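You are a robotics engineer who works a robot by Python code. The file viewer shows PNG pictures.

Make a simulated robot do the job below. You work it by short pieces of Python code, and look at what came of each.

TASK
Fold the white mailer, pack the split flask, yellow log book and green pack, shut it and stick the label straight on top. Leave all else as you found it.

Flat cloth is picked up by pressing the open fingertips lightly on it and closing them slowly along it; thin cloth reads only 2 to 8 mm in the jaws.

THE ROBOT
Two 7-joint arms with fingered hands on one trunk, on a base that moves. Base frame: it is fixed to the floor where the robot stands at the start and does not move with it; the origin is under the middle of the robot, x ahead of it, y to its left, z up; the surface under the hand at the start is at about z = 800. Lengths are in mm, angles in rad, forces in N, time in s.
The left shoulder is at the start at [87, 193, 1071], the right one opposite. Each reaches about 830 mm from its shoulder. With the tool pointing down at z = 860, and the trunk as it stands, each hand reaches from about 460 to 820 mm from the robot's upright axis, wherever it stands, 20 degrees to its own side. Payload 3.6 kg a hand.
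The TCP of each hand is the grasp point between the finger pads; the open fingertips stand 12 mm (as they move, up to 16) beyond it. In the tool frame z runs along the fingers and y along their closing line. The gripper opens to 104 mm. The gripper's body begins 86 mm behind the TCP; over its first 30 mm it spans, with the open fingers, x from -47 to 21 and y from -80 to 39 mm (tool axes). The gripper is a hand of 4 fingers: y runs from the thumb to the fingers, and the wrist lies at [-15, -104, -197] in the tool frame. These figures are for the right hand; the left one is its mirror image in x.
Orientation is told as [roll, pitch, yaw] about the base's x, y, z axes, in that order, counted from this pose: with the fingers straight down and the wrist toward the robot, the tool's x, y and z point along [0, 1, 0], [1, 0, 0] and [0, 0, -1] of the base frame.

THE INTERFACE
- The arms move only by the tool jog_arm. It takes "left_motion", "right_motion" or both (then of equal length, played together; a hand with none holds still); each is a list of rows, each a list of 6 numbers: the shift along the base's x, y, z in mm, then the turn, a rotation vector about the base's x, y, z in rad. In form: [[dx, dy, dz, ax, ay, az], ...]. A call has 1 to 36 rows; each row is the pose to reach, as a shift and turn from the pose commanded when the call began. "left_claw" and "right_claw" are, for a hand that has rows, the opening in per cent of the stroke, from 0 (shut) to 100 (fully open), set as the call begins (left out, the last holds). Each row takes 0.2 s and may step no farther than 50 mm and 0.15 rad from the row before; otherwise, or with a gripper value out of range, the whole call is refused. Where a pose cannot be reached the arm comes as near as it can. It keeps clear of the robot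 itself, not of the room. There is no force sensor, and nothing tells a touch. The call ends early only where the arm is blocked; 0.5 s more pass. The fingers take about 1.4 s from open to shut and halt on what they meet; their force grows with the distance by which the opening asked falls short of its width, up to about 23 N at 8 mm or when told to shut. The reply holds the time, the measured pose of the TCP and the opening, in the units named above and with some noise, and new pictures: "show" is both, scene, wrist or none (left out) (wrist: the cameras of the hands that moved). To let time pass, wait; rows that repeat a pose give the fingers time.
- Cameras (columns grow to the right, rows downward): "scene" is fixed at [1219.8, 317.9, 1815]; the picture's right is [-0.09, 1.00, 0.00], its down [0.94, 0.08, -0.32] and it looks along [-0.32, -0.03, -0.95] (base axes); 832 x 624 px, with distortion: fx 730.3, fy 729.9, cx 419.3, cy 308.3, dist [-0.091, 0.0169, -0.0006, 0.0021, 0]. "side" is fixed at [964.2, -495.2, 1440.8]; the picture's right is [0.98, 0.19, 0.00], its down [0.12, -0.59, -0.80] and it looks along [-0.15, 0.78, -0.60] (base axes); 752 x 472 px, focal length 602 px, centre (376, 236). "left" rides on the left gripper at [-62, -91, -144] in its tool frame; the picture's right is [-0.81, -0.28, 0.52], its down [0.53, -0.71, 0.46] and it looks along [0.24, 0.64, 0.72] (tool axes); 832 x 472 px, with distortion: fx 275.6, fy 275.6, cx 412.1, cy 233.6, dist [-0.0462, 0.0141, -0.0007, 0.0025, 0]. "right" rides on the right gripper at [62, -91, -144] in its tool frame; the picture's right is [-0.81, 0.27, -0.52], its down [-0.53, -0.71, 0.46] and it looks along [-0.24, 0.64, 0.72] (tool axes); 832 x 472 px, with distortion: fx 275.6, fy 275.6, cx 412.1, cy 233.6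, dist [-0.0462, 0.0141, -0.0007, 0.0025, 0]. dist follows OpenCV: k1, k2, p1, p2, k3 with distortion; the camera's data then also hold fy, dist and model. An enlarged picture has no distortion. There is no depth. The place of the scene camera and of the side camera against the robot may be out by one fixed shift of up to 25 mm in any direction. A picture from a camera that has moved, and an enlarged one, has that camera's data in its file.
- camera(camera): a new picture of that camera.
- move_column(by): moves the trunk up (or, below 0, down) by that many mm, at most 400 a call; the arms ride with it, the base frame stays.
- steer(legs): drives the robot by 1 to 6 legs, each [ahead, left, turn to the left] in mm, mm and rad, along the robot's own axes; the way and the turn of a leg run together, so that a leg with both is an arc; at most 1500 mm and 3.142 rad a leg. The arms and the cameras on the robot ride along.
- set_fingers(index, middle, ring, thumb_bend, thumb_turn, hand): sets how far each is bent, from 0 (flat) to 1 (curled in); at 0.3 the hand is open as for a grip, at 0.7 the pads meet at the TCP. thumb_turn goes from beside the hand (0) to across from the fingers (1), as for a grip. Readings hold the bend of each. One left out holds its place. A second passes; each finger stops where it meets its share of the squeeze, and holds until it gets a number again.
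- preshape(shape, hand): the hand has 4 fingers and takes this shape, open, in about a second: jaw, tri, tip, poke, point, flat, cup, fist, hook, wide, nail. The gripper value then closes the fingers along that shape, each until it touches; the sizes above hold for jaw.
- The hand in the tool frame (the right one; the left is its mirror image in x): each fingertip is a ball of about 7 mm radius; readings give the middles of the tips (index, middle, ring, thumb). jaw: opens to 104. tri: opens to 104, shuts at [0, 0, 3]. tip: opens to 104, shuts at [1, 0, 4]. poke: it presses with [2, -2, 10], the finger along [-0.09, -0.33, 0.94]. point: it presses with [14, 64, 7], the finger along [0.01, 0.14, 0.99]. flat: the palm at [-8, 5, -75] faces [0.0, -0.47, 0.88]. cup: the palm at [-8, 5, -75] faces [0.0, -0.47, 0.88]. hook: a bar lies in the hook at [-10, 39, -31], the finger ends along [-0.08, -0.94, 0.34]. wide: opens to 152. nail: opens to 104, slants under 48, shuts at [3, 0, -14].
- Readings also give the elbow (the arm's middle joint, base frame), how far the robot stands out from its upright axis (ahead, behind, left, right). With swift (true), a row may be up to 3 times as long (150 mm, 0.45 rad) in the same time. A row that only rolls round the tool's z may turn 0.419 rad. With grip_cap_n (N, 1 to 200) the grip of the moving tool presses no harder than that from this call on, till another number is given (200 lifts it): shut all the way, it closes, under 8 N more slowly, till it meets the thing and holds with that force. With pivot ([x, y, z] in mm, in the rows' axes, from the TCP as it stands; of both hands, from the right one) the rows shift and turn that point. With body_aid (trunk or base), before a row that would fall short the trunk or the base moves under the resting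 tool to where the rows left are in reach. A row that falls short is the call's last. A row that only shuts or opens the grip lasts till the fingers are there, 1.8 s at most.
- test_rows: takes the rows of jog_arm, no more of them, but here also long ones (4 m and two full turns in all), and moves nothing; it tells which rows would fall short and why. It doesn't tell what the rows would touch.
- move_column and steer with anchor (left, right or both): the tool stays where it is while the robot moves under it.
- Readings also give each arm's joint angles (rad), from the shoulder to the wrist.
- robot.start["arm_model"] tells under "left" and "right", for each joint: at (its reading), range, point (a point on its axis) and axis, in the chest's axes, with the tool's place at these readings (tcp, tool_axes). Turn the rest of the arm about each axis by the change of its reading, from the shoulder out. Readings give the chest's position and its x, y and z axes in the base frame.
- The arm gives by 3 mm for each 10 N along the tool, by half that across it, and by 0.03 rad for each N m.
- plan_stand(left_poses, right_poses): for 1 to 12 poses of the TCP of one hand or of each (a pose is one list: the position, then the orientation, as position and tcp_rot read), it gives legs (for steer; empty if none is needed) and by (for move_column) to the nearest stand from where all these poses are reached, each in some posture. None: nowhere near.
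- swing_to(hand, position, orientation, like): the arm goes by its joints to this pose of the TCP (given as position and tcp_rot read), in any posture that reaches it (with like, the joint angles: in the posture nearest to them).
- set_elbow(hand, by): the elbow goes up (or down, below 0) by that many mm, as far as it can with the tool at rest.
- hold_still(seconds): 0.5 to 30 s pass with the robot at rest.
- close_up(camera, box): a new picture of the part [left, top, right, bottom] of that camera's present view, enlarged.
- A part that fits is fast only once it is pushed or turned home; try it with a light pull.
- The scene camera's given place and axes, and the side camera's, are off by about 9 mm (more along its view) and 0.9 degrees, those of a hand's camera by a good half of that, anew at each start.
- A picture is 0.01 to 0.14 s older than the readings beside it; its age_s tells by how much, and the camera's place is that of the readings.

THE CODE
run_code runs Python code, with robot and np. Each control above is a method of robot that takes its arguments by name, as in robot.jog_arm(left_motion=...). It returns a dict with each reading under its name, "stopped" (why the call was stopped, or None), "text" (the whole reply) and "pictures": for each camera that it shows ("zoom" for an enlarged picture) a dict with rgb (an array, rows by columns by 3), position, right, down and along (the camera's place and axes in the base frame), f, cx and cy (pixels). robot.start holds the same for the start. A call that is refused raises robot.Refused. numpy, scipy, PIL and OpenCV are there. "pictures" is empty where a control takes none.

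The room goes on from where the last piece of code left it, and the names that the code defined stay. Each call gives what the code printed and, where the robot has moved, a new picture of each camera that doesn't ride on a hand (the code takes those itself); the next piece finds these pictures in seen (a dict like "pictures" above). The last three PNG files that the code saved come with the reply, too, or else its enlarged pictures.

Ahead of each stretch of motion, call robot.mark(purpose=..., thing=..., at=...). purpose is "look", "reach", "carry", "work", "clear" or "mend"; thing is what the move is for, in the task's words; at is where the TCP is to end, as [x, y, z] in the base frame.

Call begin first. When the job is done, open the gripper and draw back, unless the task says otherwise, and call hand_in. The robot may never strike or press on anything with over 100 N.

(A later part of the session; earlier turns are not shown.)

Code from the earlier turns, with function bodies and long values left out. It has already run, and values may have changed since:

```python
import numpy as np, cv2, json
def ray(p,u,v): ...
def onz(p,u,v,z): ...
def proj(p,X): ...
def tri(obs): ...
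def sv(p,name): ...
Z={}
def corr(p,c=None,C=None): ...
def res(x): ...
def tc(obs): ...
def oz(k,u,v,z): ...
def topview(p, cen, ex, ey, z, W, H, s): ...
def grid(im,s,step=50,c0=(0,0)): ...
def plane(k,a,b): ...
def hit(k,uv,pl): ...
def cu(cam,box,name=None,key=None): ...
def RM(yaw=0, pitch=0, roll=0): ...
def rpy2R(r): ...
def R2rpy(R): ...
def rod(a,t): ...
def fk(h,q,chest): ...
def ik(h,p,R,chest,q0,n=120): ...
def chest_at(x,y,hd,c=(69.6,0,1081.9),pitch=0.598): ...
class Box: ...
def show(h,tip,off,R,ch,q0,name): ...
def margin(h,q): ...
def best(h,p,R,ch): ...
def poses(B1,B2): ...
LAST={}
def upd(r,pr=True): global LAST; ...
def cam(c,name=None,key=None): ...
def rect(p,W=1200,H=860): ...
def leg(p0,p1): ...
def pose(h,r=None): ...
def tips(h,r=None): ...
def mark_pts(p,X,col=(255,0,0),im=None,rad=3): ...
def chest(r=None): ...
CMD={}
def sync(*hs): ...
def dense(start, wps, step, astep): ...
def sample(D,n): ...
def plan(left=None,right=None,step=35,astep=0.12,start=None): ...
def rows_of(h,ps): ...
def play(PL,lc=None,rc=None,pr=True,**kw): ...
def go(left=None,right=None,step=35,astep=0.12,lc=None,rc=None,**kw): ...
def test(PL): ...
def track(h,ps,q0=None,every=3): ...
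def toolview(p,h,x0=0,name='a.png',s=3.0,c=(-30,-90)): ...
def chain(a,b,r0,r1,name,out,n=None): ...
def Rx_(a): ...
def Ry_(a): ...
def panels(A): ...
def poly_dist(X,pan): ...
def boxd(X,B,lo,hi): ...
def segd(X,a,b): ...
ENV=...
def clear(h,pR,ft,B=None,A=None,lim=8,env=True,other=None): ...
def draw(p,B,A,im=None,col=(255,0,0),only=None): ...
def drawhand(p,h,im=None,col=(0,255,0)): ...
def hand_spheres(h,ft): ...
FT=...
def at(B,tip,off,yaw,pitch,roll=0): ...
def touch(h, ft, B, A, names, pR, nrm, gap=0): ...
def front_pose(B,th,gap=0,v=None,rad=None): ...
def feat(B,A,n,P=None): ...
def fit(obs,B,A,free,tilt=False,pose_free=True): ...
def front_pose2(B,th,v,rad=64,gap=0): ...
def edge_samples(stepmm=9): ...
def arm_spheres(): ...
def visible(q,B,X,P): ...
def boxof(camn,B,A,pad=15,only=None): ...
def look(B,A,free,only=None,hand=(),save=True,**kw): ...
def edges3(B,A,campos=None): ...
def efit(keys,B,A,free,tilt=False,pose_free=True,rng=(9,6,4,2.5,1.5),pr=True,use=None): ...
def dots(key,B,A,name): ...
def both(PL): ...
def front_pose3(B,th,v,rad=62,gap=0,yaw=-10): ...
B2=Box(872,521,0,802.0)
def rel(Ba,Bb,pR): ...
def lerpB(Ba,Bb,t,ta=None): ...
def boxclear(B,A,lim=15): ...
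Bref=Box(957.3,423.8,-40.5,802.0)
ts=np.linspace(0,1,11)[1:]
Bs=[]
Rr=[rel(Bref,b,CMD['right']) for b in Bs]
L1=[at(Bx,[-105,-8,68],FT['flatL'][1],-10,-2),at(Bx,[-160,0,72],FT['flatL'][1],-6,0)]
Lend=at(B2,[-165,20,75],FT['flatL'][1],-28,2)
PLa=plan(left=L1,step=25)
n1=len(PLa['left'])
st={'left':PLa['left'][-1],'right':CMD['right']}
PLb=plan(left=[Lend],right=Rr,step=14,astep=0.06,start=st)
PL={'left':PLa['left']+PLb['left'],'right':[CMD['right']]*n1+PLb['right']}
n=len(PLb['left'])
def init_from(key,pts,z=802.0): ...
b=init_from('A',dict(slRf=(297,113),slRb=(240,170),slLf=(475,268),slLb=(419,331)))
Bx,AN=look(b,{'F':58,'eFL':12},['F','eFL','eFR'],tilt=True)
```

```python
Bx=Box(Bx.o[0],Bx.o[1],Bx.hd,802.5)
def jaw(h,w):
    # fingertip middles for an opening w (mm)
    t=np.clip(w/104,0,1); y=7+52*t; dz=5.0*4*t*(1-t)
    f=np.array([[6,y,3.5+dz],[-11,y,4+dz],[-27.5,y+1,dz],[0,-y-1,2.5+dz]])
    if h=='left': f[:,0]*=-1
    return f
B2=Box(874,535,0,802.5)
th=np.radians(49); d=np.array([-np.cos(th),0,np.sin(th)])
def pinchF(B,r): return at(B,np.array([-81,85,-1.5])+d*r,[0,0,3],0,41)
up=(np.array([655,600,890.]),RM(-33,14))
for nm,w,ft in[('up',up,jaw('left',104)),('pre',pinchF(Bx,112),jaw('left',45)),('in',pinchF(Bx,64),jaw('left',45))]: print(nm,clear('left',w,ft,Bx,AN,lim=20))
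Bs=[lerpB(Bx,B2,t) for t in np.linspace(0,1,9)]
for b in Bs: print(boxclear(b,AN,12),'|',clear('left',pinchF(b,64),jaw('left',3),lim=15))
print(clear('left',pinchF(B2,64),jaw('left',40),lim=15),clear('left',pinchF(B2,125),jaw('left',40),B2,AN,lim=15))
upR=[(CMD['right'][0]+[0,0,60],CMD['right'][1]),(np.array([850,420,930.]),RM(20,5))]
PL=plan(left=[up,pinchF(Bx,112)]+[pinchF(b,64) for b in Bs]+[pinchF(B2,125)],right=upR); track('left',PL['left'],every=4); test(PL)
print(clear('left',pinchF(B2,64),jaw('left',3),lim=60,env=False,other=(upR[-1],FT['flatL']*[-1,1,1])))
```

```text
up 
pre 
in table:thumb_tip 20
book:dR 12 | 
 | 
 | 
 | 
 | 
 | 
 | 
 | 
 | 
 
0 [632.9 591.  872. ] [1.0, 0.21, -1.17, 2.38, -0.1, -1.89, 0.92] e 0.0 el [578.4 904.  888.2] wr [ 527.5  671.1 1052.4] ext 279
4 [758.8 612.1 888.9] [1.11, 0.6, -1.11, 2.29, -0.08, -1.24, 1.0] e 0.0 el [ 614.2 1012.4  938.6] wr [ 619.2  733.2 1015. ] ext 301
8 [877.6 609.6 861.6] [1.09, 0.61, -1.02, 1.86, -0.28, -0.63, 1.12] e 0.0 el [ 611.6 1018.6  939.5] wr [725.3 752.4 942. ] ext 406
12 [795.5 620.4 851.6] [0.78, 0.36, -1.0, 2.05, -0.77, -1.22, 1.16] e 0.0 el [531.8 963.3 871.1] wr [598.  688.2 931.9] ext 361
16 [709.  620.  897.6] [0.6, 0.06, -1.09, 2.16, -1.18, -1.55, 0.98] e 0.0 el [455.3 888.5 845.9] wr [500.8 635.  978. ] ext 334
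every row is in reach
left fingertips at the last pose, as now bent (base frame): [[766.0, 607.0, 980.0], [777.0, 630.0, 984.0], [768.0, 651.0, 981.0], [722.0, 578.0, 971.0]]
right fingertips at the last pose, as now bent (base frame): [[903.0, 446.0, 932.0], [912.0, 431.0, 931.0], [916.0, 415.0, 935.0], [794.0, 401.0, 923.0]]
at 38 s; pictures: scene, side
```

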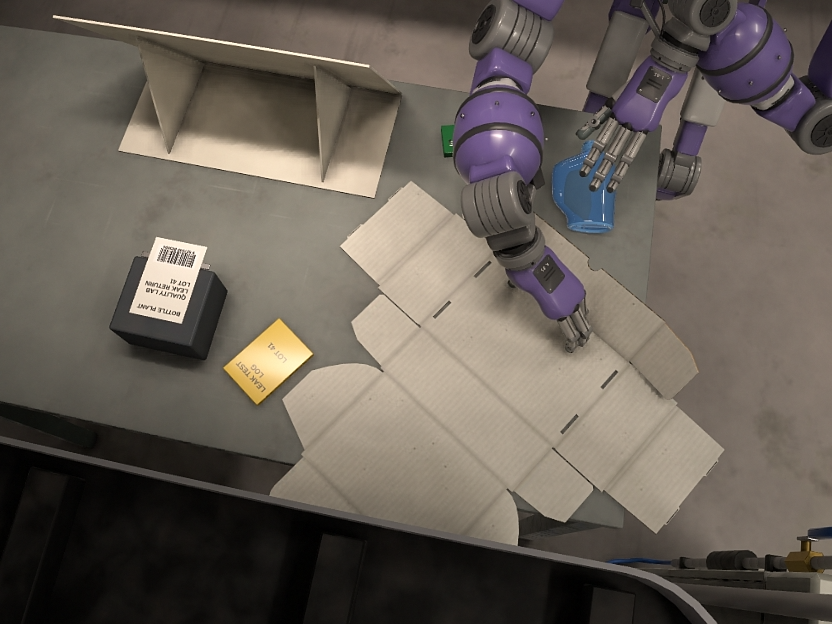

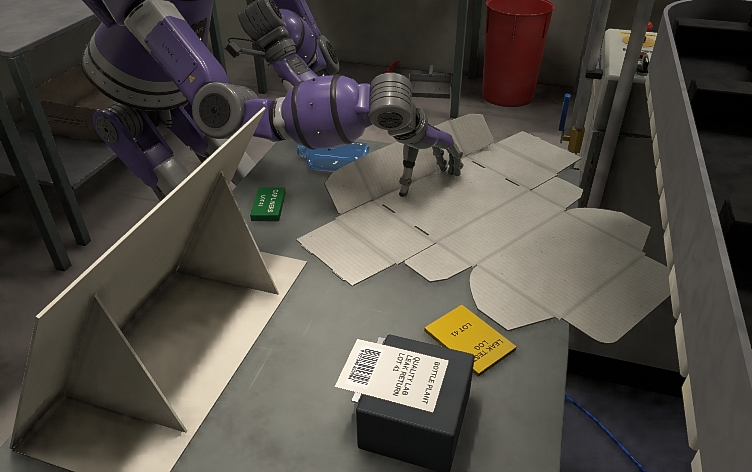

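```python
robot.mark(purpose='reach',thing='white mailer front wall',at=pinchF(Bx,64)[0].tolist())
go(left=[up],right=upR,step=40,astep=0.13)
upd(robot.preshape(shape='jaw',hand='left'),False)
b,a=look(Bx,AN,['F','eFL','eFR'],save=False)
Bx=Box(b.o[0],b.o[1],b.hd,802.5); AN=a; th=np.radians(AN['F']); d=np.array([-np.cos(th),0,np.sin(th)])
go(left=[pinchF(Bx,115),(*pinchF(Bx,64),20)],lc=48,step=35)
print(LAST['left_fingertips']); print(clear('left',pose('left'),LAST['left_fingertips'],Bx,AN,lim=25))
p=cam('left'); sv(draw(p,Bx,AN,only=['F','eFL']),'a.png')
```

```text
t 40.7 rows 7
  left [655.7 599.1 889.4] err [ 0.7 -0.9 -0.6] [ 0.1 -0.1 -0.1] w 96.2 bend [0.0, 0.0, 0.0, 0.7, 0.0] q [1.0, 0.28, -1.12, 2.44, -0.11, -1.8, 0.85] el [585.3, 924.6, 890.9]
  right [851.2 421.5 930.8] err [1.2 1.5 0.8] [0.1 0.2 0.1] w 103.4 bend [0.3, 0.3, 0.3, 0.3, 0.97] q [1.24, 0.4, -0.25, 1.63, 0.79, -1.53, -0.22] el [502.9, 365.9, 958.6]
box [927.6 459.9 802.5] -39.0 tilt [0. 0.] {'F': 48.6, 'eFL': 12.1, 'eFR': 0.5} cost 73 n 858
t 44.1 rows 9
  left [883.1 606.1 854. ] err [-0.7  1.3  2.7] [ 0.  -0.2 -0.1] w 49.3 bend [0.51, 0.51, 0.51, 0.5, 1.0] q [1.0, 0.54, -0.89, 1.82, -0.23, -0.57, 0.96] el [595.8, 1001.0, 916.9]
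[[-6.2, 32.1, 4.4], [11.1, 31.2, 5.0], [27.4, 32.6, -0.2], [0.2, -33.2, 2.8]]
F:thumb_tip 23; table:thumb_tip 24
at 44 s; pictures: scene, side, a.png
```

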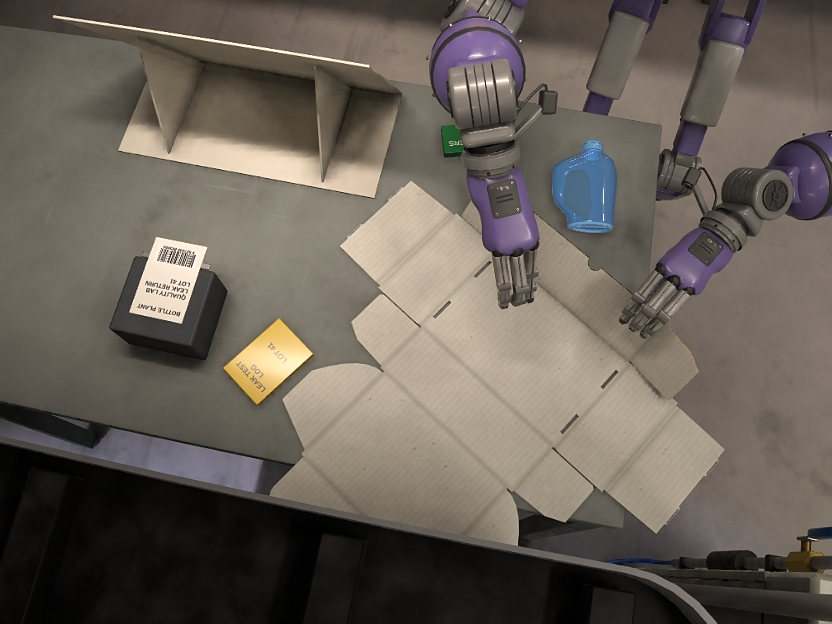

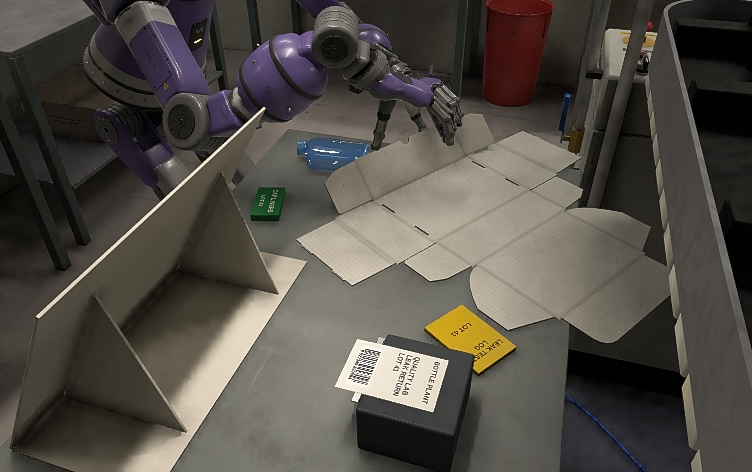

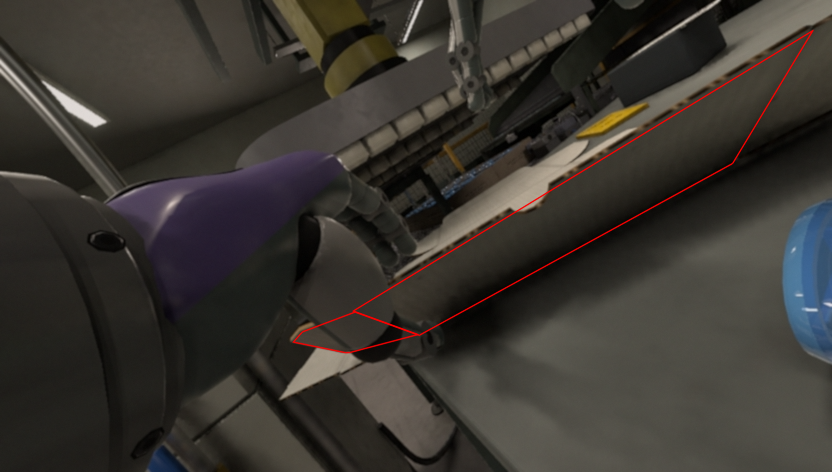

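```python
def jaw(h,w):
    t=np.clip(w/104,0,1); y=7+52*t
    f=np.array([[6,y,4],[-11,y,4.5],[-27.5,y+1,0],[0,-y-1,2.7]])
    if h=='left': f[:,0]*=-1
    return f
def grip(h,val,**kw):
    return play({h:[CMD[h]]},**{'lc' if h=='left' else 'rc':val},**kw)
grip('left',0); print(LAST['left_fingertips'])
robot.mark(purpose='carry',thing='white mailer',at=pinchF(B2,64)[0].tolist())
go(left=[pinchF(lerpB(Bx,B2,t),64) for t in np.linspace(0,1,9)[1:]],step=16,astep=0.07)
b,a=look(B2,AN,['F','eFL','eFR'],rng=(25,15,10,6,4,2.5,1.5))
```

```text
t 46.5 rows 1
  left [883.1 606.1 853.7] err [-0.7  1.3  2.4] [ 0.  -0.2 -0.1] w 0.8 bend [0.71, 0.71, 0.71, 0.67, 1.0] q [1.0, 0.54, -0.89, 1.82, -0.23, -0.57, 0.96] el [595.8, 1001.0, 916.9]
[[-6.2, 2.9, 2.7], [10.5, 3.3, 2.9], [28.3, 2.9, 1.5], [-0.5, -10.4, 1.9]]
t 48.9 rows 10
  left [747.7 619.3 852.6] err [-1.  -0.7  1.3] [ 0.1 -0.3 -0.3] w 0.1 bend [0.71, 0.71, 0.72, 0.67, 1.0] q [0.56, 0.08, -0.95, 2.02, -1.15, -1.36, 1.09] el [447.2, 896.5, 847.1]
box [878.6 540.3 802.5] 2.99 tilt [0. 0.] {'F': 44.6, 'eFL': 11.0, 'eFR': -0.4} cost 63 n 850
at 49 s; pictures: scene, side, a.png, b.png
```

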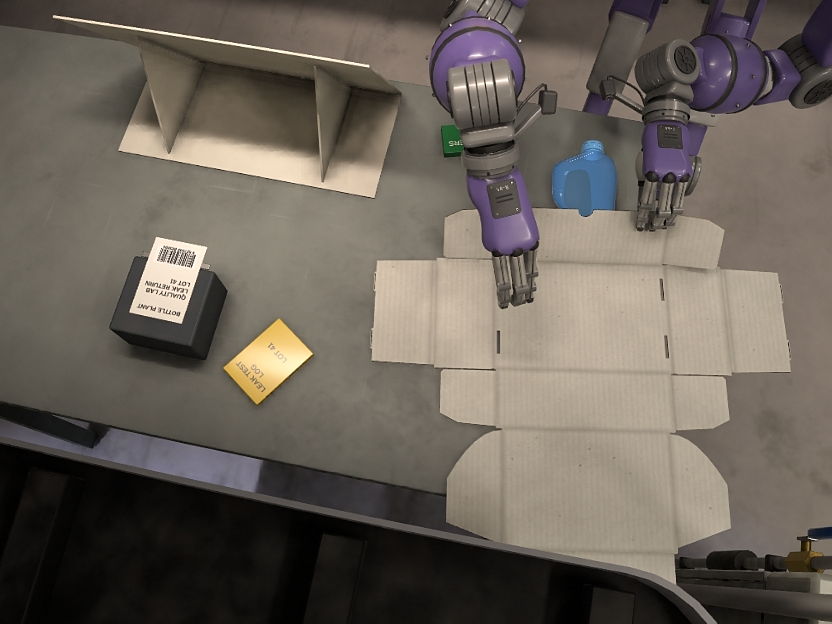

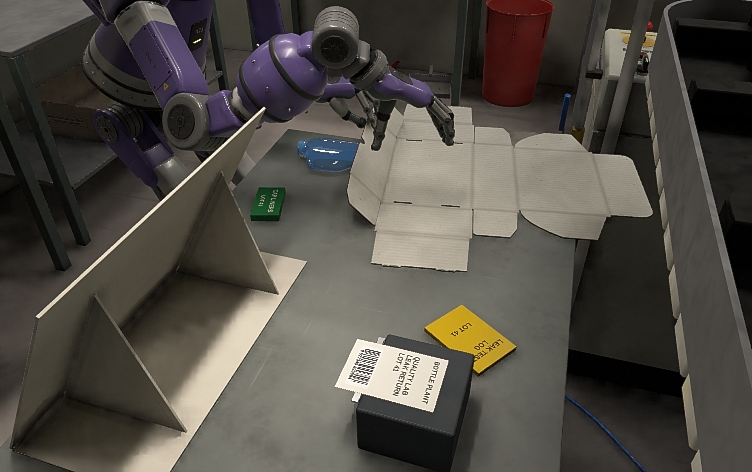

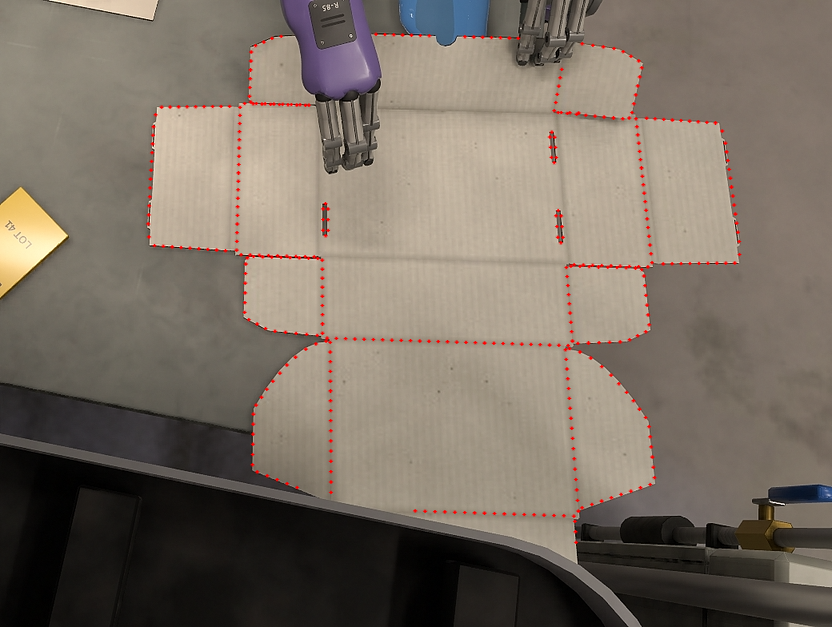

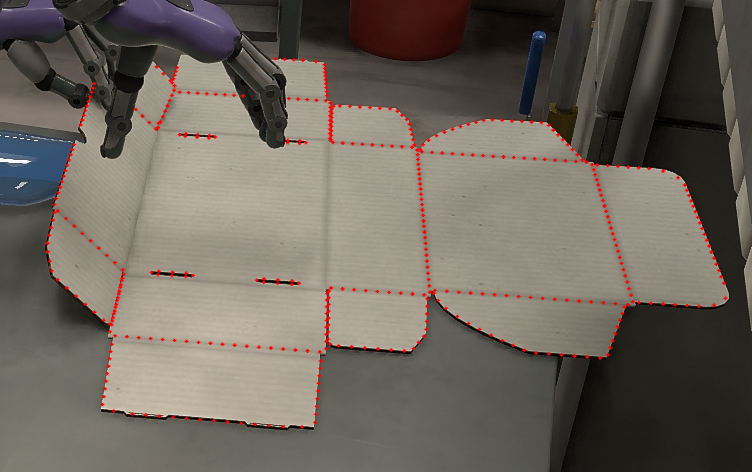

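```python
Bx=b; AN=dict(a,F=48)
print([ (t,boxclear(Bx,dict(AN,B=t),30)) for t in(30,35,38,41,45,50)])
def best(h,p,R,ch):
    out=[]
    for a_,b_,c_ in[(0.8,0.3,0),(1.2,0.8,-0.4),(1.7,0.6,-1.0),(0.8,1.1,0.3),(1.2,0.1,0.6)]:
        q0=np.array([a_,b_,c_,1.5,0.7,-1.3,0.])
        if h=='right': q0=q0*[1,1,1,1,1,1,1]
        q,e,an,P=ik(h,p,R,ch,q0,50); out.append((margin(h,q)-e/20-an*3,q,P))
    return max(out,key=lambda t:t[0])
mL=np.array([10,107,-20.]); mR=mL*[-1,1,1]
ops=[('Rhold','right',at(Bx,[10,48,7],mR,-60,-6)),('Llift','left',at(Bx,[148,82,-10],mL,-90,39)),('L90','left',at(Bx,[90,50,65],mL,-105,26)),('L170','left',at(Bx,[18,50,19],mL,-95,1)),
('Lhold','left',at(Bx,[45,0,8],[0,0,0],-90,0)),('Rf0','right',at(Bx,[-130,90,35],mR,-35,8)),('Rf1','right',at(Bx,[-20,65,12],mR,-50,-4)),('Rnear0','right',at(Bx,[0,200,-10],mR,-70,30)),('Rnear1','right',at(Bx,[0,110,130],[0,0,0],-90,20)),('Rnear2','right',at(Bx,[0,122,40],[0,0,0],-90,0)),
('Lfar','left',at(Bx,[0,-122,40],[0,0,0],-90,0))]
for S in[(700,1040,-72),(740,1100,-78),(640,1080,-62)]:
    ch=chest_at(*S,(54.5,0,1166),0.507); print(S)
    for n,h,(p,R) in ops:
        m,q,P=best(h,p,R,ch); arm=np.array([P[3]+(P[5]-P[3])*t for t in(0,0.3,0.6,1)])
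        print('  %-7s m=%.2f'%(n,m),np.round(q,2).tolist(),P[3],P[5],'ext %.0f'%np.linalg.norm(P[5]-P[1]),'pipes %.0f'%(ENV['pipes'](arm).min()-55))
```

```text
[(30, 'flask:F 24'), (35, 'flask:F 24; hood:tuck 19'), (38, 'flask:F 24; hood:tuck 6'), (41, 'flask:F 24; hood:tuck 12'), (45, 'flask:F 24; hood:tuck 27'), (50, 'flask:F 24')]
(700, 1040, -72)
  Rhold   m=0.32 [1.24, 0.43, -1.31, 2.2, 0.34, -1.69, 1.18] [502.1 687.1 941.2] [ 777.4  746.8 1007.9] ext 326 pipes 358
  Llift   m=0.61 [-0.0, 0.42, -0.13, 1.91, 0.86, -0.01, -0.56] [ 988.7 1178.   892.3] [1012.7  905.6  797.1] ext 395 pipes 72
  L90     m=0.25 [0.46, 1.11, -0.65, 2.27, -0.05, -0.48, 0.93] [1168.  1099.5  999.7] [1026.4  855.7  934.1] ext 308 pipes 15
  L170    m=0.13 [0.55, 0.46, -0.59, 2.38, 0.16, -1.51, 0.45] [1034.4 1033.3  870.7] [906.4 805.3 995. ] ext 277 pipes 94
  Lhold   m=0.68 [1.26, 0.53, -0.99, 1.83, 0.48, -1.32, 0.76] [1099.   880.2  961.5] [ 933.   647.7 1007.8] ext 412 pipes 10
  Rf0     m=-0.02 [0.1, 0.04, 0.2, 2.51, 0.67, -1.51, -0.66] [490.7 999.3 859.2] [542.9 743.  983.4] ext 242 pipes 569
  Rf1     m=0.16 [0.83, 0.49, -0.92, 2.35, 0.24, -1.63, 0.68] [451.6 770.  891. ] [ 716.1  746.  1006.1] ext 285 pipes 415
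  Rnear0  m=0.56 [0.0, 0.16, -1.07, 1.92, -1.48, -1.01, 1.34] [ 474.1 1036.2  876. ] [757.3 988.2 840.3] ext 392 pipes 340
  Rnear1  m=0.15 [0.72, -0.25, -0.93, 2.17, -0.94, -1.85, 0.64] [659.3 868.1 870.2] [ 849.2  814.7 1082.2] ext 333 pipes 268
  Rnear2  m=0.12 [0.63, -0.28, -0.74, 2.04, -0.69, -1.85, 0.66] [656.3 890.2 866.4] [ 851.8  765.6 1039.8] ext 364 pipes 284
  Lfar    m=0.57 [1.51, 0.17, -0.99, 1.25, 0.52, -1.23, 0.6] [1017.5  782.7 1001.5] [ 894.4  523.5 1039.7] ext 521 pipes 133
(740, 1100, -78)
  Rhold   m=0.43 [1.23, 0.46, -1.18, 2.08, 0.43, -1.54, 0.94] [495.6 768.8 945.5] [ 777.4  746.8 1007.9] ext 354 pipes 358
  Llift   m=0.63 [0.16, 0.57, -0.4, 1.88, -1.19, -0.35, 1.63] [1084.8 1168.4  894.7] [1012.6  905.6  797.2] ext 401 pipes 72
  L90     m=0.29 [0.31, 0.65, -0.28, 2.22, 0.32, -0.68, 0.26] [1118.3 1128.5  903.1] [1026.4  855.7  934.1] ext 319 pipes 38
  L170    m=0.26 [1.08, 0.68, -1.1, 2.25, 0.27, -1.46, 1.01] [1147.4  958.1  946.2] [906.4 805.3 995. ] ext 312 pipes -44
  Lhold   m=0.70 [1.31, 0.46, -0.98, 1.66, 0.46, -1.31, 0.78] [1103.1  878.3  966.4] [ 933.   647.7 1007.7] ext 447 pipes 7
  Rf0     m=0.22 [0.31, 0.51, 0.02, 2.29, 0.89, -1.29, -0.43] [413.  981.6 883.2] [542.9 743.2 983.7] ext 302 pipes 572
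  Rf1     m=0.31 [0.89, 0.5, -0.8, 2.21, 0.42, -1.51, 0.48] [463.4 840.1 900.9] [ 716.1  746.  1006.1] ext 323 pipes 415
  Rnear0  m=0.49 [0.55, 0.42, -1.48, 2.02, -1.07, -1.34, 1.43] [470.7 952.8 860.2] [757.3 988.2 840.3] ext 369 pipes 340
  Rnear1  m=0.22 [0.83, -0.17, -0.83, 2.14, -0.7, -1.78, 0.62] [663.5 893.1 874.3] [ 849.2  814.7 1082.2] ext 340 pipes 268
  Rnear2  m=0.17 [0.74, -0.23, -0.65, 1.97, -0.51, -1.79, 0.59] [673.  917.8 870.4] [ 851.8  765.6 1039.8] ext 381 pipes 284
  Lfar    m=0.48 [1.59, 0.08, -0.96, 0.95, 0.52, -1.13, 0.57] [1003.5  791.3 1025.5] [ 894.4  523.5 1039.7] ext 561 pipes 140
(640, 1080, -62)
  Rhold   m=0.35 [1.25, 0.46, -1.19, 2.06, 0.37, -1.65, 1.18] [499.5 691.1 948.9] [ 777.4  746.8 1007.9] ext 359 pipes 358
  Llift   m=0.84 [0.41, 0.55, -0.41, 1.68, 1.01, -0.04, -0.54] [ 979.9 1179.9  883.6] [1012.7  905.6  797.1] ext 445 pipes 72
  L90     m=0.55 [0.89, 0.92, -0.84, 1.97, 0.63, -0.42, 0.28] [1095.8 1134.2  972.1] [1026.4  855.7  934.1] ext 382 pipes 46
  L170    m=0.40 [1.13, 0.65, -1.05, 2.11, 0.47, -1.26, 0.67] [1070.4 1039.7  950.5] [906.4 805.3 995. ] ext 348 pipes 66
  Lhold   m=0.70 [1.39, 0.3, -1.0, 1.43, 0.59, -1.16, 0.47] [1020.9  921.7  975.9] [ 933.   647.7 1007.7] ext 491 pipes 75
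  Rf0     m=0.05 [0.17, 0.04, 0.21, 2.47, 0.56, -1.47, -0.53] [452.8 985.2 852.8] [542.9 743.2 983.7] ext 254 pipes 572
  Rf1     m=0.28 [0.88, 0.49, -0.83, 2.23, 0.27, -1.62, 0.74] [447.5 756.7 898.6] [ 716.1  746.  1006.1] ext 316 pipes 415
  Rnear0  m=0.49 [0.23, 0.09, -1.09, 1.84, -1.31, -1.21, 1.34] [468.  987.6 851.1] [757.3 988.2 840.3] ext 410 pipes 340
  Rnear1  m=0.16 [0.87, -0.23, -0.76, 2.01, -0.88, -1.85, 0.72] [643.1 859.  883.7] [ 849.2  814.7 1082.2] ext 370 pipes 268
  Rnear2  m=0.12 [0.78, -0.28, -0.57, 1.88, -0.65, -1.83, 0.74] [641.5 881.8 878.3] [ 851.8  765.6 1039.8] ext 401 pipes 284
  Lfar    m=0.20 [1.74, -0.2, -1.02, 0.47, 0.75, -0.89, 0.2] [ 902.1  811.3 1070.1] [ 894.5  523.5 1039.7] ext 597 pipes 220
at 49 s; pictures: none, as the robot has not moved
```

```python
p,R=CMD['left']; go(left=[(p+[-8,0,0],R)],pr=False)
robot.mark(purpose='clear',thing='white mailer',at=[705,665,935])
grip('left',40,pr=False)
p,R=CMD['left']; go(left=[(p-R[:,2]*45,R,25),(np.array([705,665,935.]),RM(-22,25))],step=35)
p0=LAST['robot x, y, heading']; lg=[leg(p0,[600,1110,np.radians(-66)])]; print(lg)
robot.mark(purpose='reach',thing='white mailer back wall',at=[800,745,935])
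r=upd(robot.steer(legs=lg)); sync(); print(r['robot x, y, heading'],r['stands out'],r['chest position'])
Bx,AN=look(Box(Bx.o[0]-8,Bx.o[1],Bx.hd,802.5),AN,['F','eFL','eFR'])
```

```text
t 52.7 rows 6
  left [707.7 653.1 925.8] err [  2.7 -11.9  -9.2] [-0.6 -3.7  4.9] w 41.5 bend [0.54, 0.54, 0.54, 0.54, 1.0] q [0.62, 0.18, -0.86, 2.51, -0.6, -1.58, 0.59] el [475.9, 920.3, 847.4]
[[-10.64368738319382, 495.661951648552, -0.9009173063162575]]
t 57.5 stopped None
  left [803.4, 758.9, 924.6] [0.7, -28.7, -66.5] w 41.5 q [0.62, 0.18, -0.86, 2.51, -0.61, -1.58, 0.6] el [858.1, 1109.4, 848.3]
  right [721.5, 498.1, 930.3] [0.1, -4.9, -29.2] w 103.4 q [1.24, 0.4, -0.25, 1.63, 0.79, -1.52, -0.22] el [452.7, 726.2, 960.8]
[597.2, 1120.5, -1.106] [691.0, 261.0, 305.0, 375.0] [623.8, 1073.7, 1165.8]
box [873.  542.1 802.5] 3.55 tilt [0. 0.] {'F': 44.6, 'eFL': 11.7, 'eFR': -0.4} cost 66 n 905
at 57 s; pictures: scene, side, a.png, b.png
```

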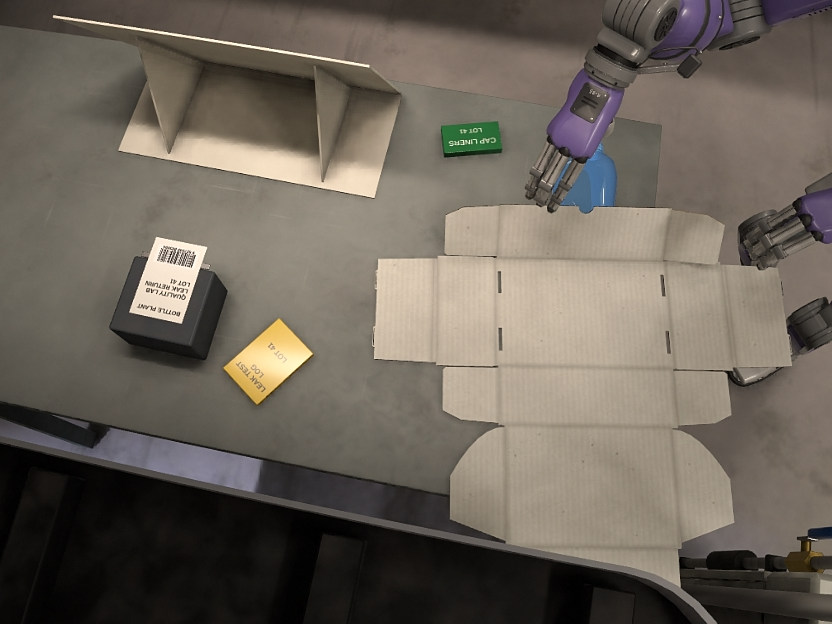

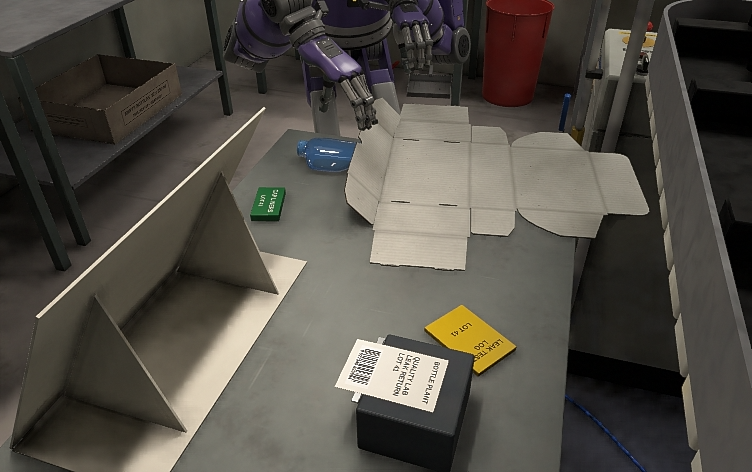

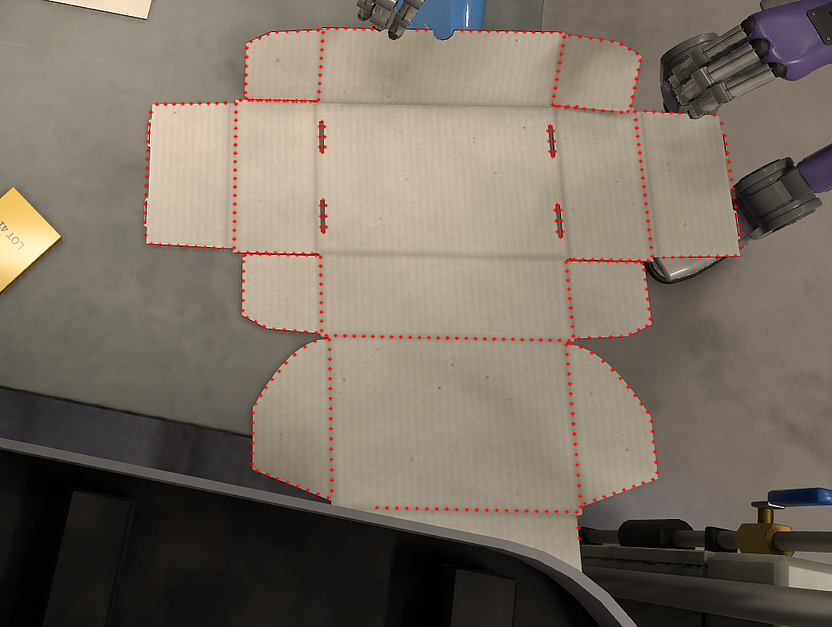

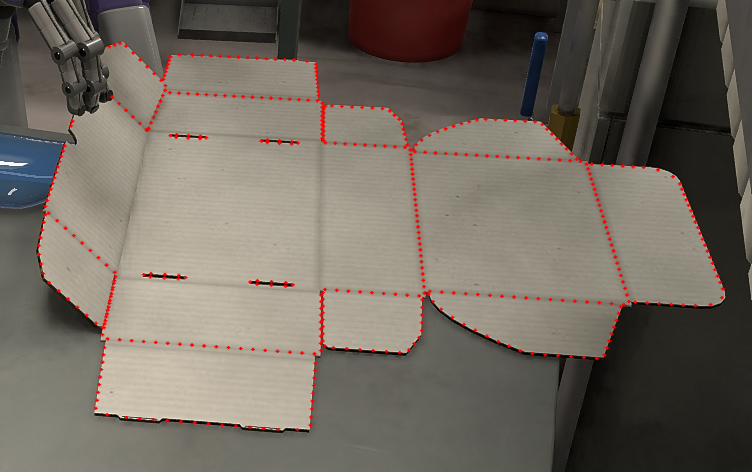

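```python
import re
def truecmd(h):
    r=robot.test_rows(**{h+'_motion':[[0,0,0,0,0,0]]}); m=re.search(h+r' fingertips at the last pose[^:]*: (\[\[.*?\]\])',r['text']); return np.array(json.loads(m.group(1)))
def cmdcheck():
    for h in('left','right'): print(h,'true-mine',(truecmd(h)-(CMD[h][0]+np.array(LAST[h+'_fingertips'])@CMD[h][1].T)).mean(0))
cmdcheck()
r=upd(robot.set_fingers(hand='left',index=0,middle=0,ring=0,thumb_bend=1,thumb_turn=0.6),False); print(r['left_fingertips'],r['left_bend'])
cam('left','a.png'); cu('side',[370,0,480,100],'b.png')
```

```text
left true-mine [-0.5 -1.3  0.4]
right true-mine [ 0.4 -1.   0.9]
[[-9.0, 73.5, -4.1], [11.2, 75.1, -0.3], [30.6, 72.9, -6.5], [-22.0, 35.6, -34.4]] [0.21, 0.21, 0.21, 1.0, 0.47]
at 59 s; pictures: scene, side, a.png, b.png
```

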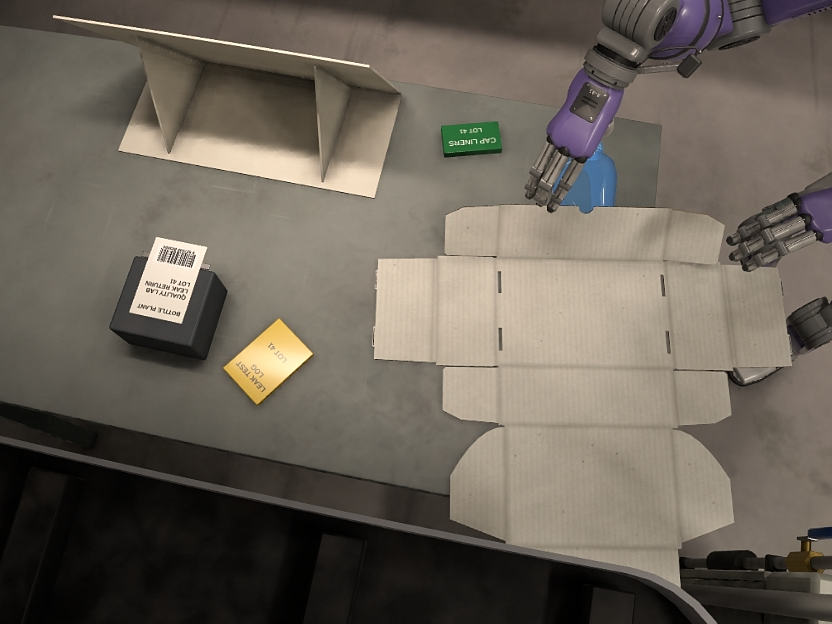

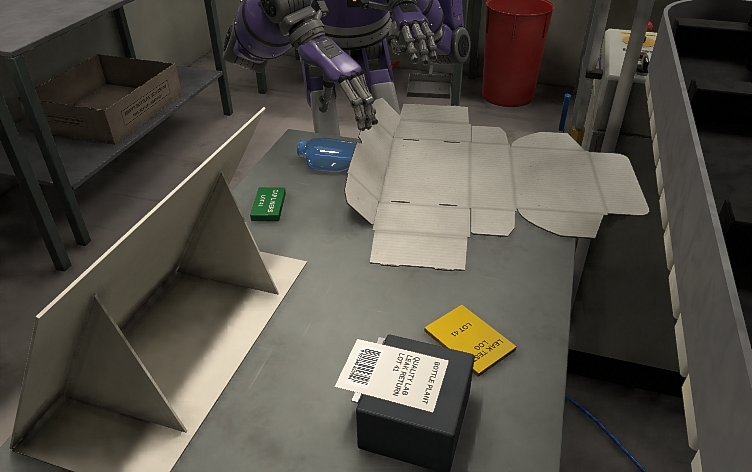

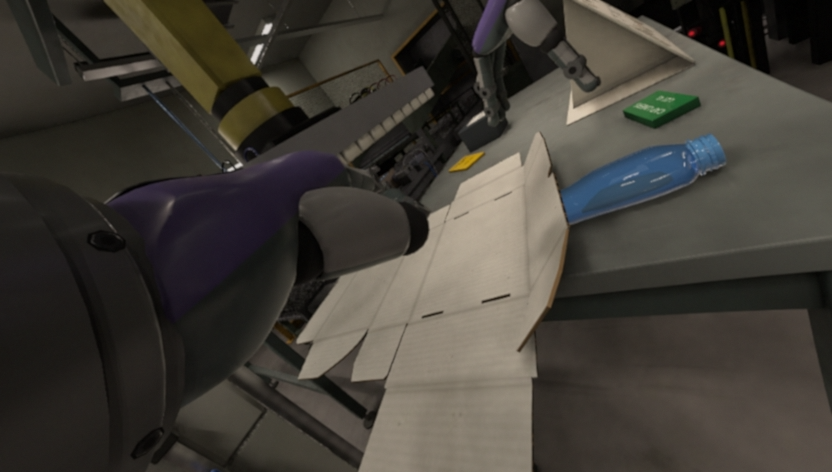

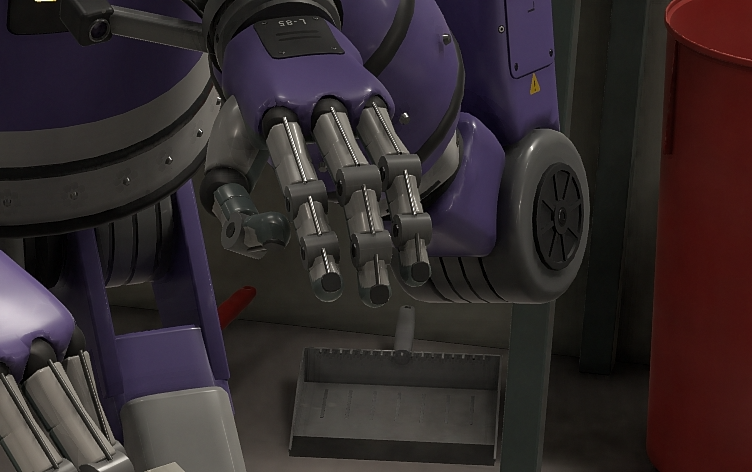

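```python
r=upd(robot.set_fingers(hand='right',index=0,middle=0,ring=0,thumb_bend=1,thumb_turn=0.85),False)
import time; time.sleep(1.0)
r=robot.camera(camera='right'); print([k for k in r])
if 'left_fingertips' in r: upd(r,False)
for h in('left','right'): print(LAST[h+'_fingertips'],LAST[h+'_bend'])
p=cu('side',[290,0,480,140]); sv(drawhand(p,'left',drawhand(p,'right')),'a.png'); sv(p,'b.png')
```

```text
['stopped', 'text', 'taken', 'pictures']
[[-11.9, 93.7, -21.2], [11.0, 103.5, -17.6], [32.8, 96.8, -24.5], [-34.6, 39.0, -43.1]] [0.01, 0.02, 0.01, 1.0, 0.21]
[[11.4, 83.4, -11.7], [-10.6, 97.9, -13.3], [-32.9, 97.1, -23.8], [18.9, 29.2, -23.9]] [0.13, 0.07, 0.0, 1.0, 0.6]
at 60 s; pictures: scene, side, a.png, b.png
```

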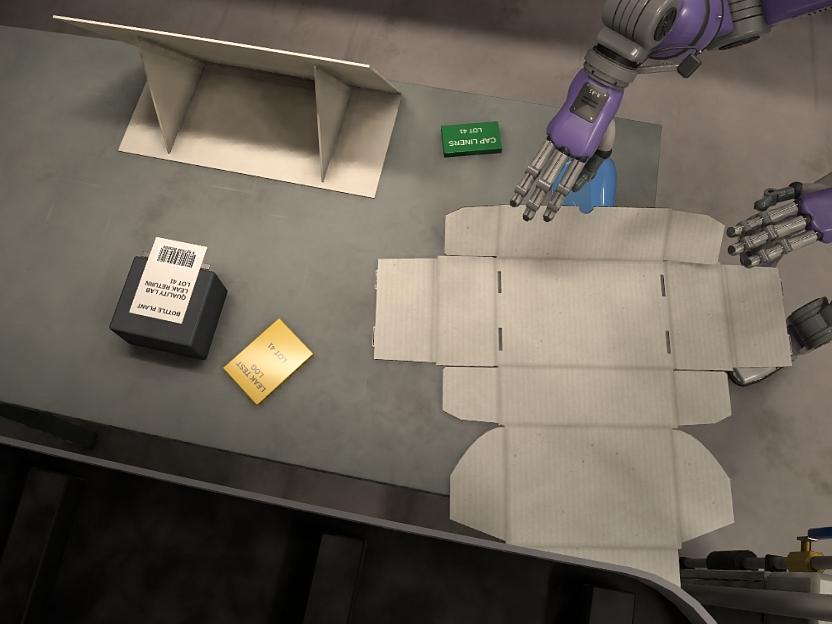

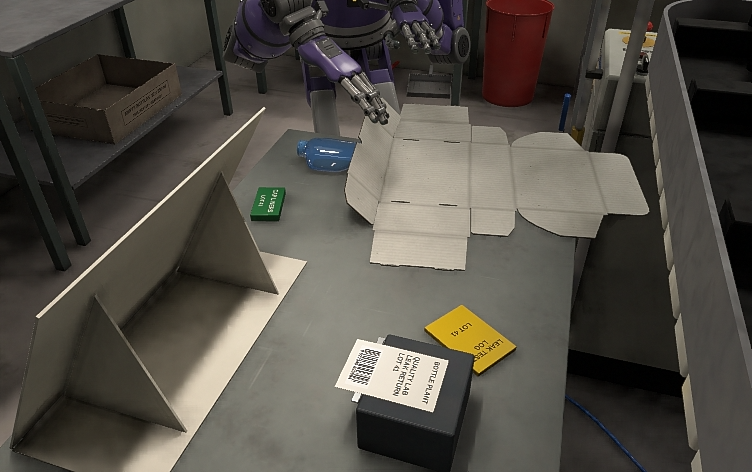

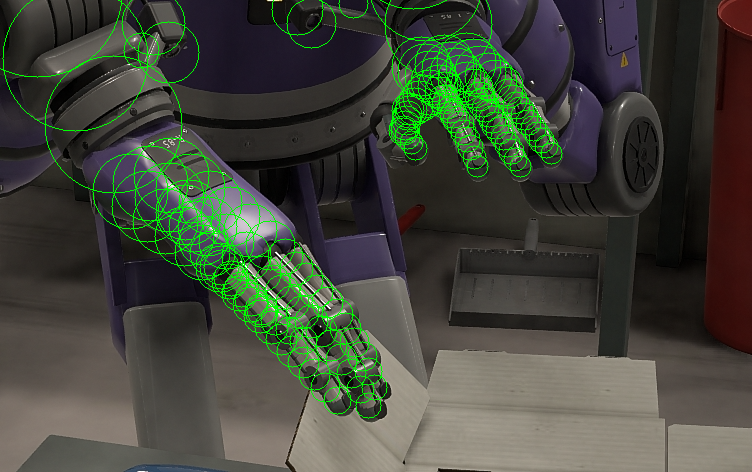

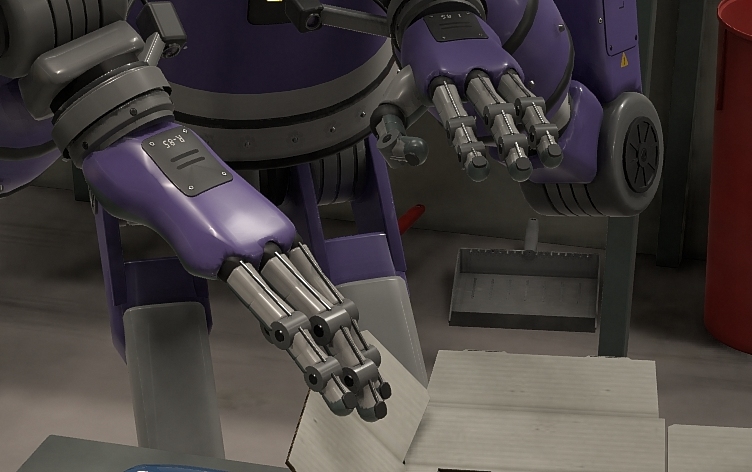

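```python
r=upd(robot.set_fingers(hand='left',thumb_bend=0.9,thumb_turn=1.0),False)
for h in('left','right'): print(LAST[h+'_fingertips'],LAST[h+'_bend'])
time.sleep(0.7)
p=cu('side',[290,0,480,140],'a.png'); cu('scene',[500,60,832,290],'b.png'); cam('left','c.png')
```

```text
[[-12.5, 99.0, -26.2], [11.0, 105.7, -19.3], [32.8, 96.8, -24.5], [-48.0, 28.9, -33.3]] [0.0, 0.0, 0.01, 0.92, 0.31]
[[11.6, 96.2, -23.9], [-11.3, 107.4, -19.5], [-32.9, 97.1, -23.8], [29.3, 36.3, -38.4]] [0.0, 0.0, 0.0, 1.0, 0.15]
at 61 s; pictures: scene, side, a.png, b.png, c.png
```

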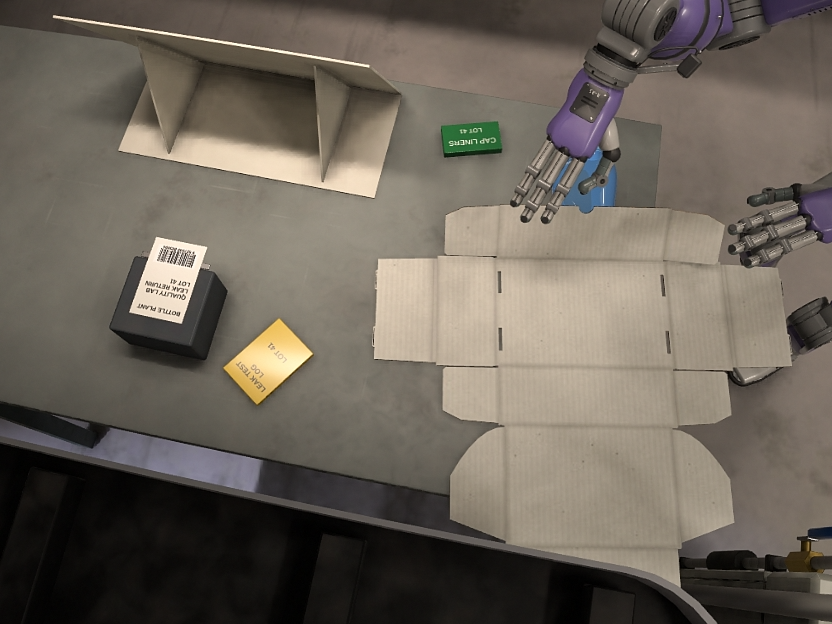

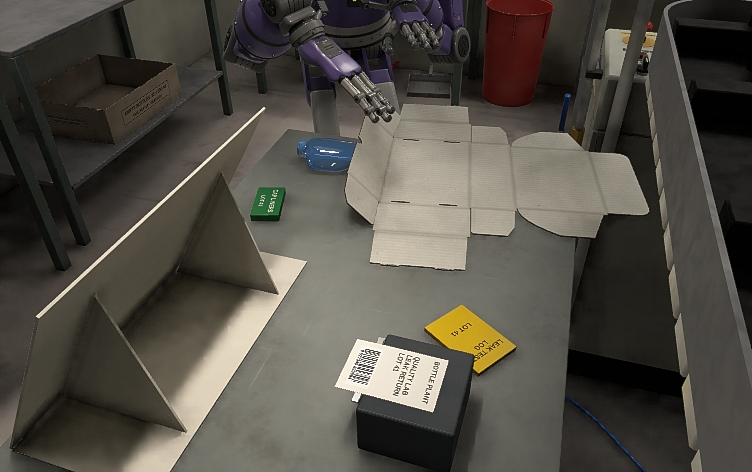

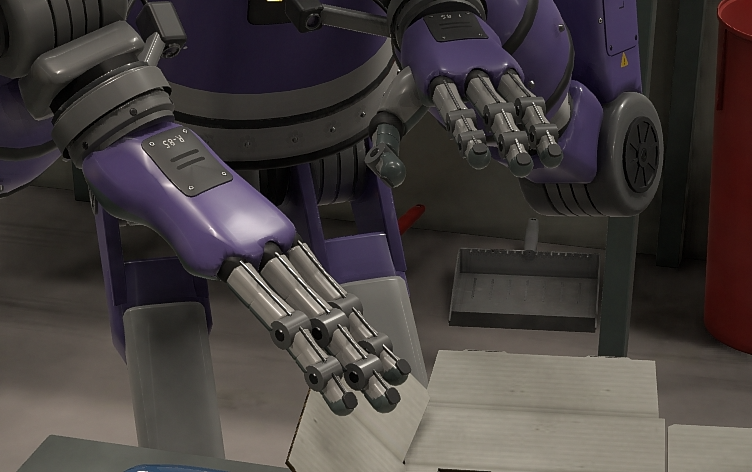

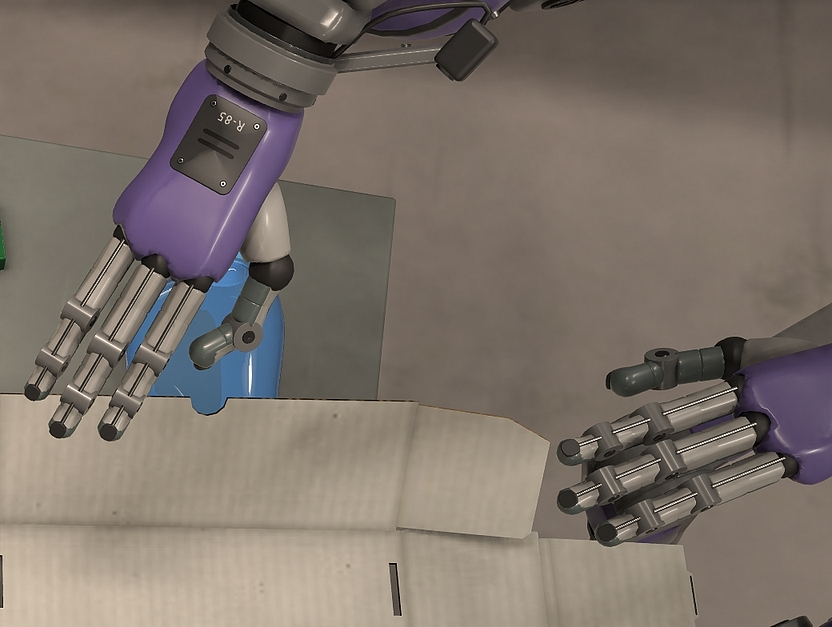

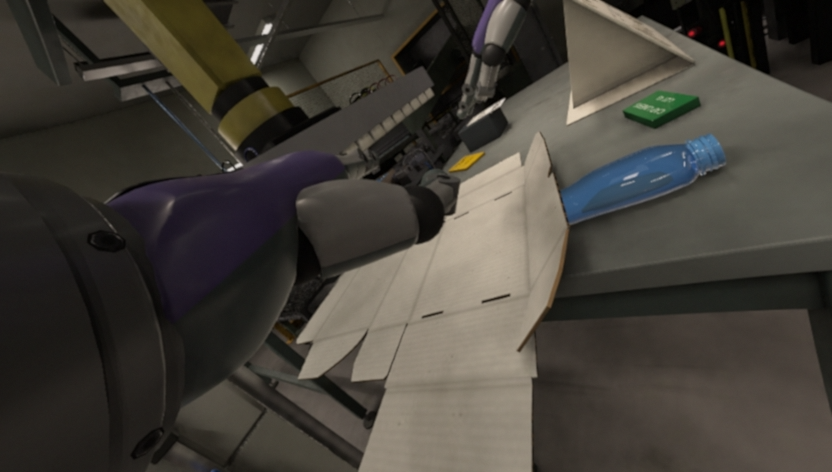

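```python
_hs2=hand_spheres
def hand_spheres(h,ft):
    C,r,N=_hs2(h,ft); sg=1 if h=='right' else -1
    if ft[3][0]*sg>25:
        idx=[i for i,n in enumerate(N) if n.startswith('thumb')]; t=np.linspace(0,1,len(idx)); C=C.copy()
        C[idx,0]+=sg*np.interp(t,[0,0.35,0.7,1],[2,11,10,0])
    return C,r,N
FL=np.array(LAST['left_fingertips']); FR=np.array(LAST['right_fingertips']); FL[3]=[-48,27,-31]
AN=dict(AN)
def back_pose(B,th,gap=0):
    I=lambda xs,ys:np.interp(th,xs,ys)
    t=np.radians(th); d=np.array([np.cos(t),0,np.sin(t)]); n=np.array([np.sin(t),0,-np.cos(t)])
    v=I([0,10,45,180],[88,86,58,52]); rad=I([0,60,180],[58,66,66])
    pR=at(B,np.array([81,v,-1.5])+d*rad+n*8.5,FL[0],I([0,40,80,130,175],[-90,-95,-107,-105,-92]),36-I([0,30,60,90,130,175],[-6,-6,4,16,36,42]),I([0,40,90,130,175],[0,18,35,28,6]))
    return touch('left',FL,B,{'B':th},['B'],pR,n,gap)
def holdR_pose(B,z): return at(B,[2,38,z],FR[1],-62,-4,-6)
hR=holdR_pose(Bx,7); print('hold',clear('right',hR,FR,Bx,AN,lim=15))
for th in[0,8,15,25,35,45,60,75,90,105,120,130,140,150,160,172]:
    w=back_pose(Bx,th); A_=dict(AN,B=th)
    print(th,Bx.b(w[0]+w[1]@FL[0]),clear('left',w,FL,Bx,A_,lim=8,other=(hR,FR)),'|R',clear('right',hR,FR,Bx,A_,lim=12,env=False).replace('base:middle_tip 0',''))
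```

```text
hold base:middle_tip 0; table:middle_tip 4
0 [139.  88. -10.] B:index_tip 0 (index2 2); eBL:index2 4; lid:middle_tip 1 (middle2 2); dL:middle2 4; table:middle_tip 8 |R 
8 [140.7  86.4  -1.7] B:index_tip -0 (index2 2); eBL:index2 4; lid:middle_tip 2; dL:middle2 6; table:middle_tip 6 |R 
15 [141.1  82.    6.1] B:index_tip -0 (index2 2); eBL:index1 5; lid:middle_tip 4; dL:middle1 8; table:middle_tip 7 |R 
25 [140.1  74.   16.9] B:index_tip -0 (index2 2); eBL:index1 7; lid:middle_tip 6 |R 
35 [137.1  66.   27.7] B:index_tip -0 (index2 2); eBL:index1 8; lid:middle_tip 8 |R 
45 [132.3  58.   37.7] B:index_tip -0 (index2 2); eBL:index1 8 |R 
60 [121.4  57.3  51.4] B:index_tip -0 (index2 2) |R 
75 [106.1  56.7  60.1] B:index_tip -0 (index2 2) |R 
90 [89.5 56.  64.5] B:index_tip -0 (index2 2); eBL:thumb2 1; lid:index2 7 |R 
105 [77.9 55.3 66. ] B:thumb_tip -0; eBL:thumb2 -5 |R 
120 [55.1 54.7 59.8] B:index_tip -0 (index2 3); eBL:thumb2 -11; lid:index2 6; other:camera 6 |R ; dL:wrist 11
130 [45.1 54.2 54.5] B:index_tip -0; eBL:thumb3 -9 (thumb2 -8); lid:index2 7; other:camera -18 |R ; dL:wrist -17
140 [43.  53.8 55.9] B:thumb_tip -0; eBL:thumb_tip -8; dL:thumb3 3; other:camera -31 |R ; B:index1 6; eBL:thumb2 1; lid:palm -5; dL:flange -27
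150 [33.6 53.3 48.4] B:thumb_tip -0; eBL:thumb_tip -2; lid:thumb_tip 7; dL:thumb_tip -3; other:camera -16 |R ; B:index1 -7; eBL:thumb3 -6 (thumb2 -5); lid:palm -14; dL:palm -12
160 [21.8 52.9 28.8] B:index_tip -0; eBL:thumb_tip 4; lid:thumb_tip 4; dL:thumb_tip -9; other:thumb2 -14 |R ; B:index2 -9; eBL:thumb_tip -6; lid:ring1 -9; dL:thumb_tip -2
172 [17.  52.4 17.1] base:middle_tip 6; B:middle_tip -0; lid:thumb_tip 7; dL:thumb_tip 3; other:thumb1 -19 |R ; B:index_tip -6 (middle2 1); eBL:thumb_tip 9; lid:ring_tip -7 (middle2 -0); dL:thumb_tip 10
at 61 s; pictures: none, as the robot has not moved
```

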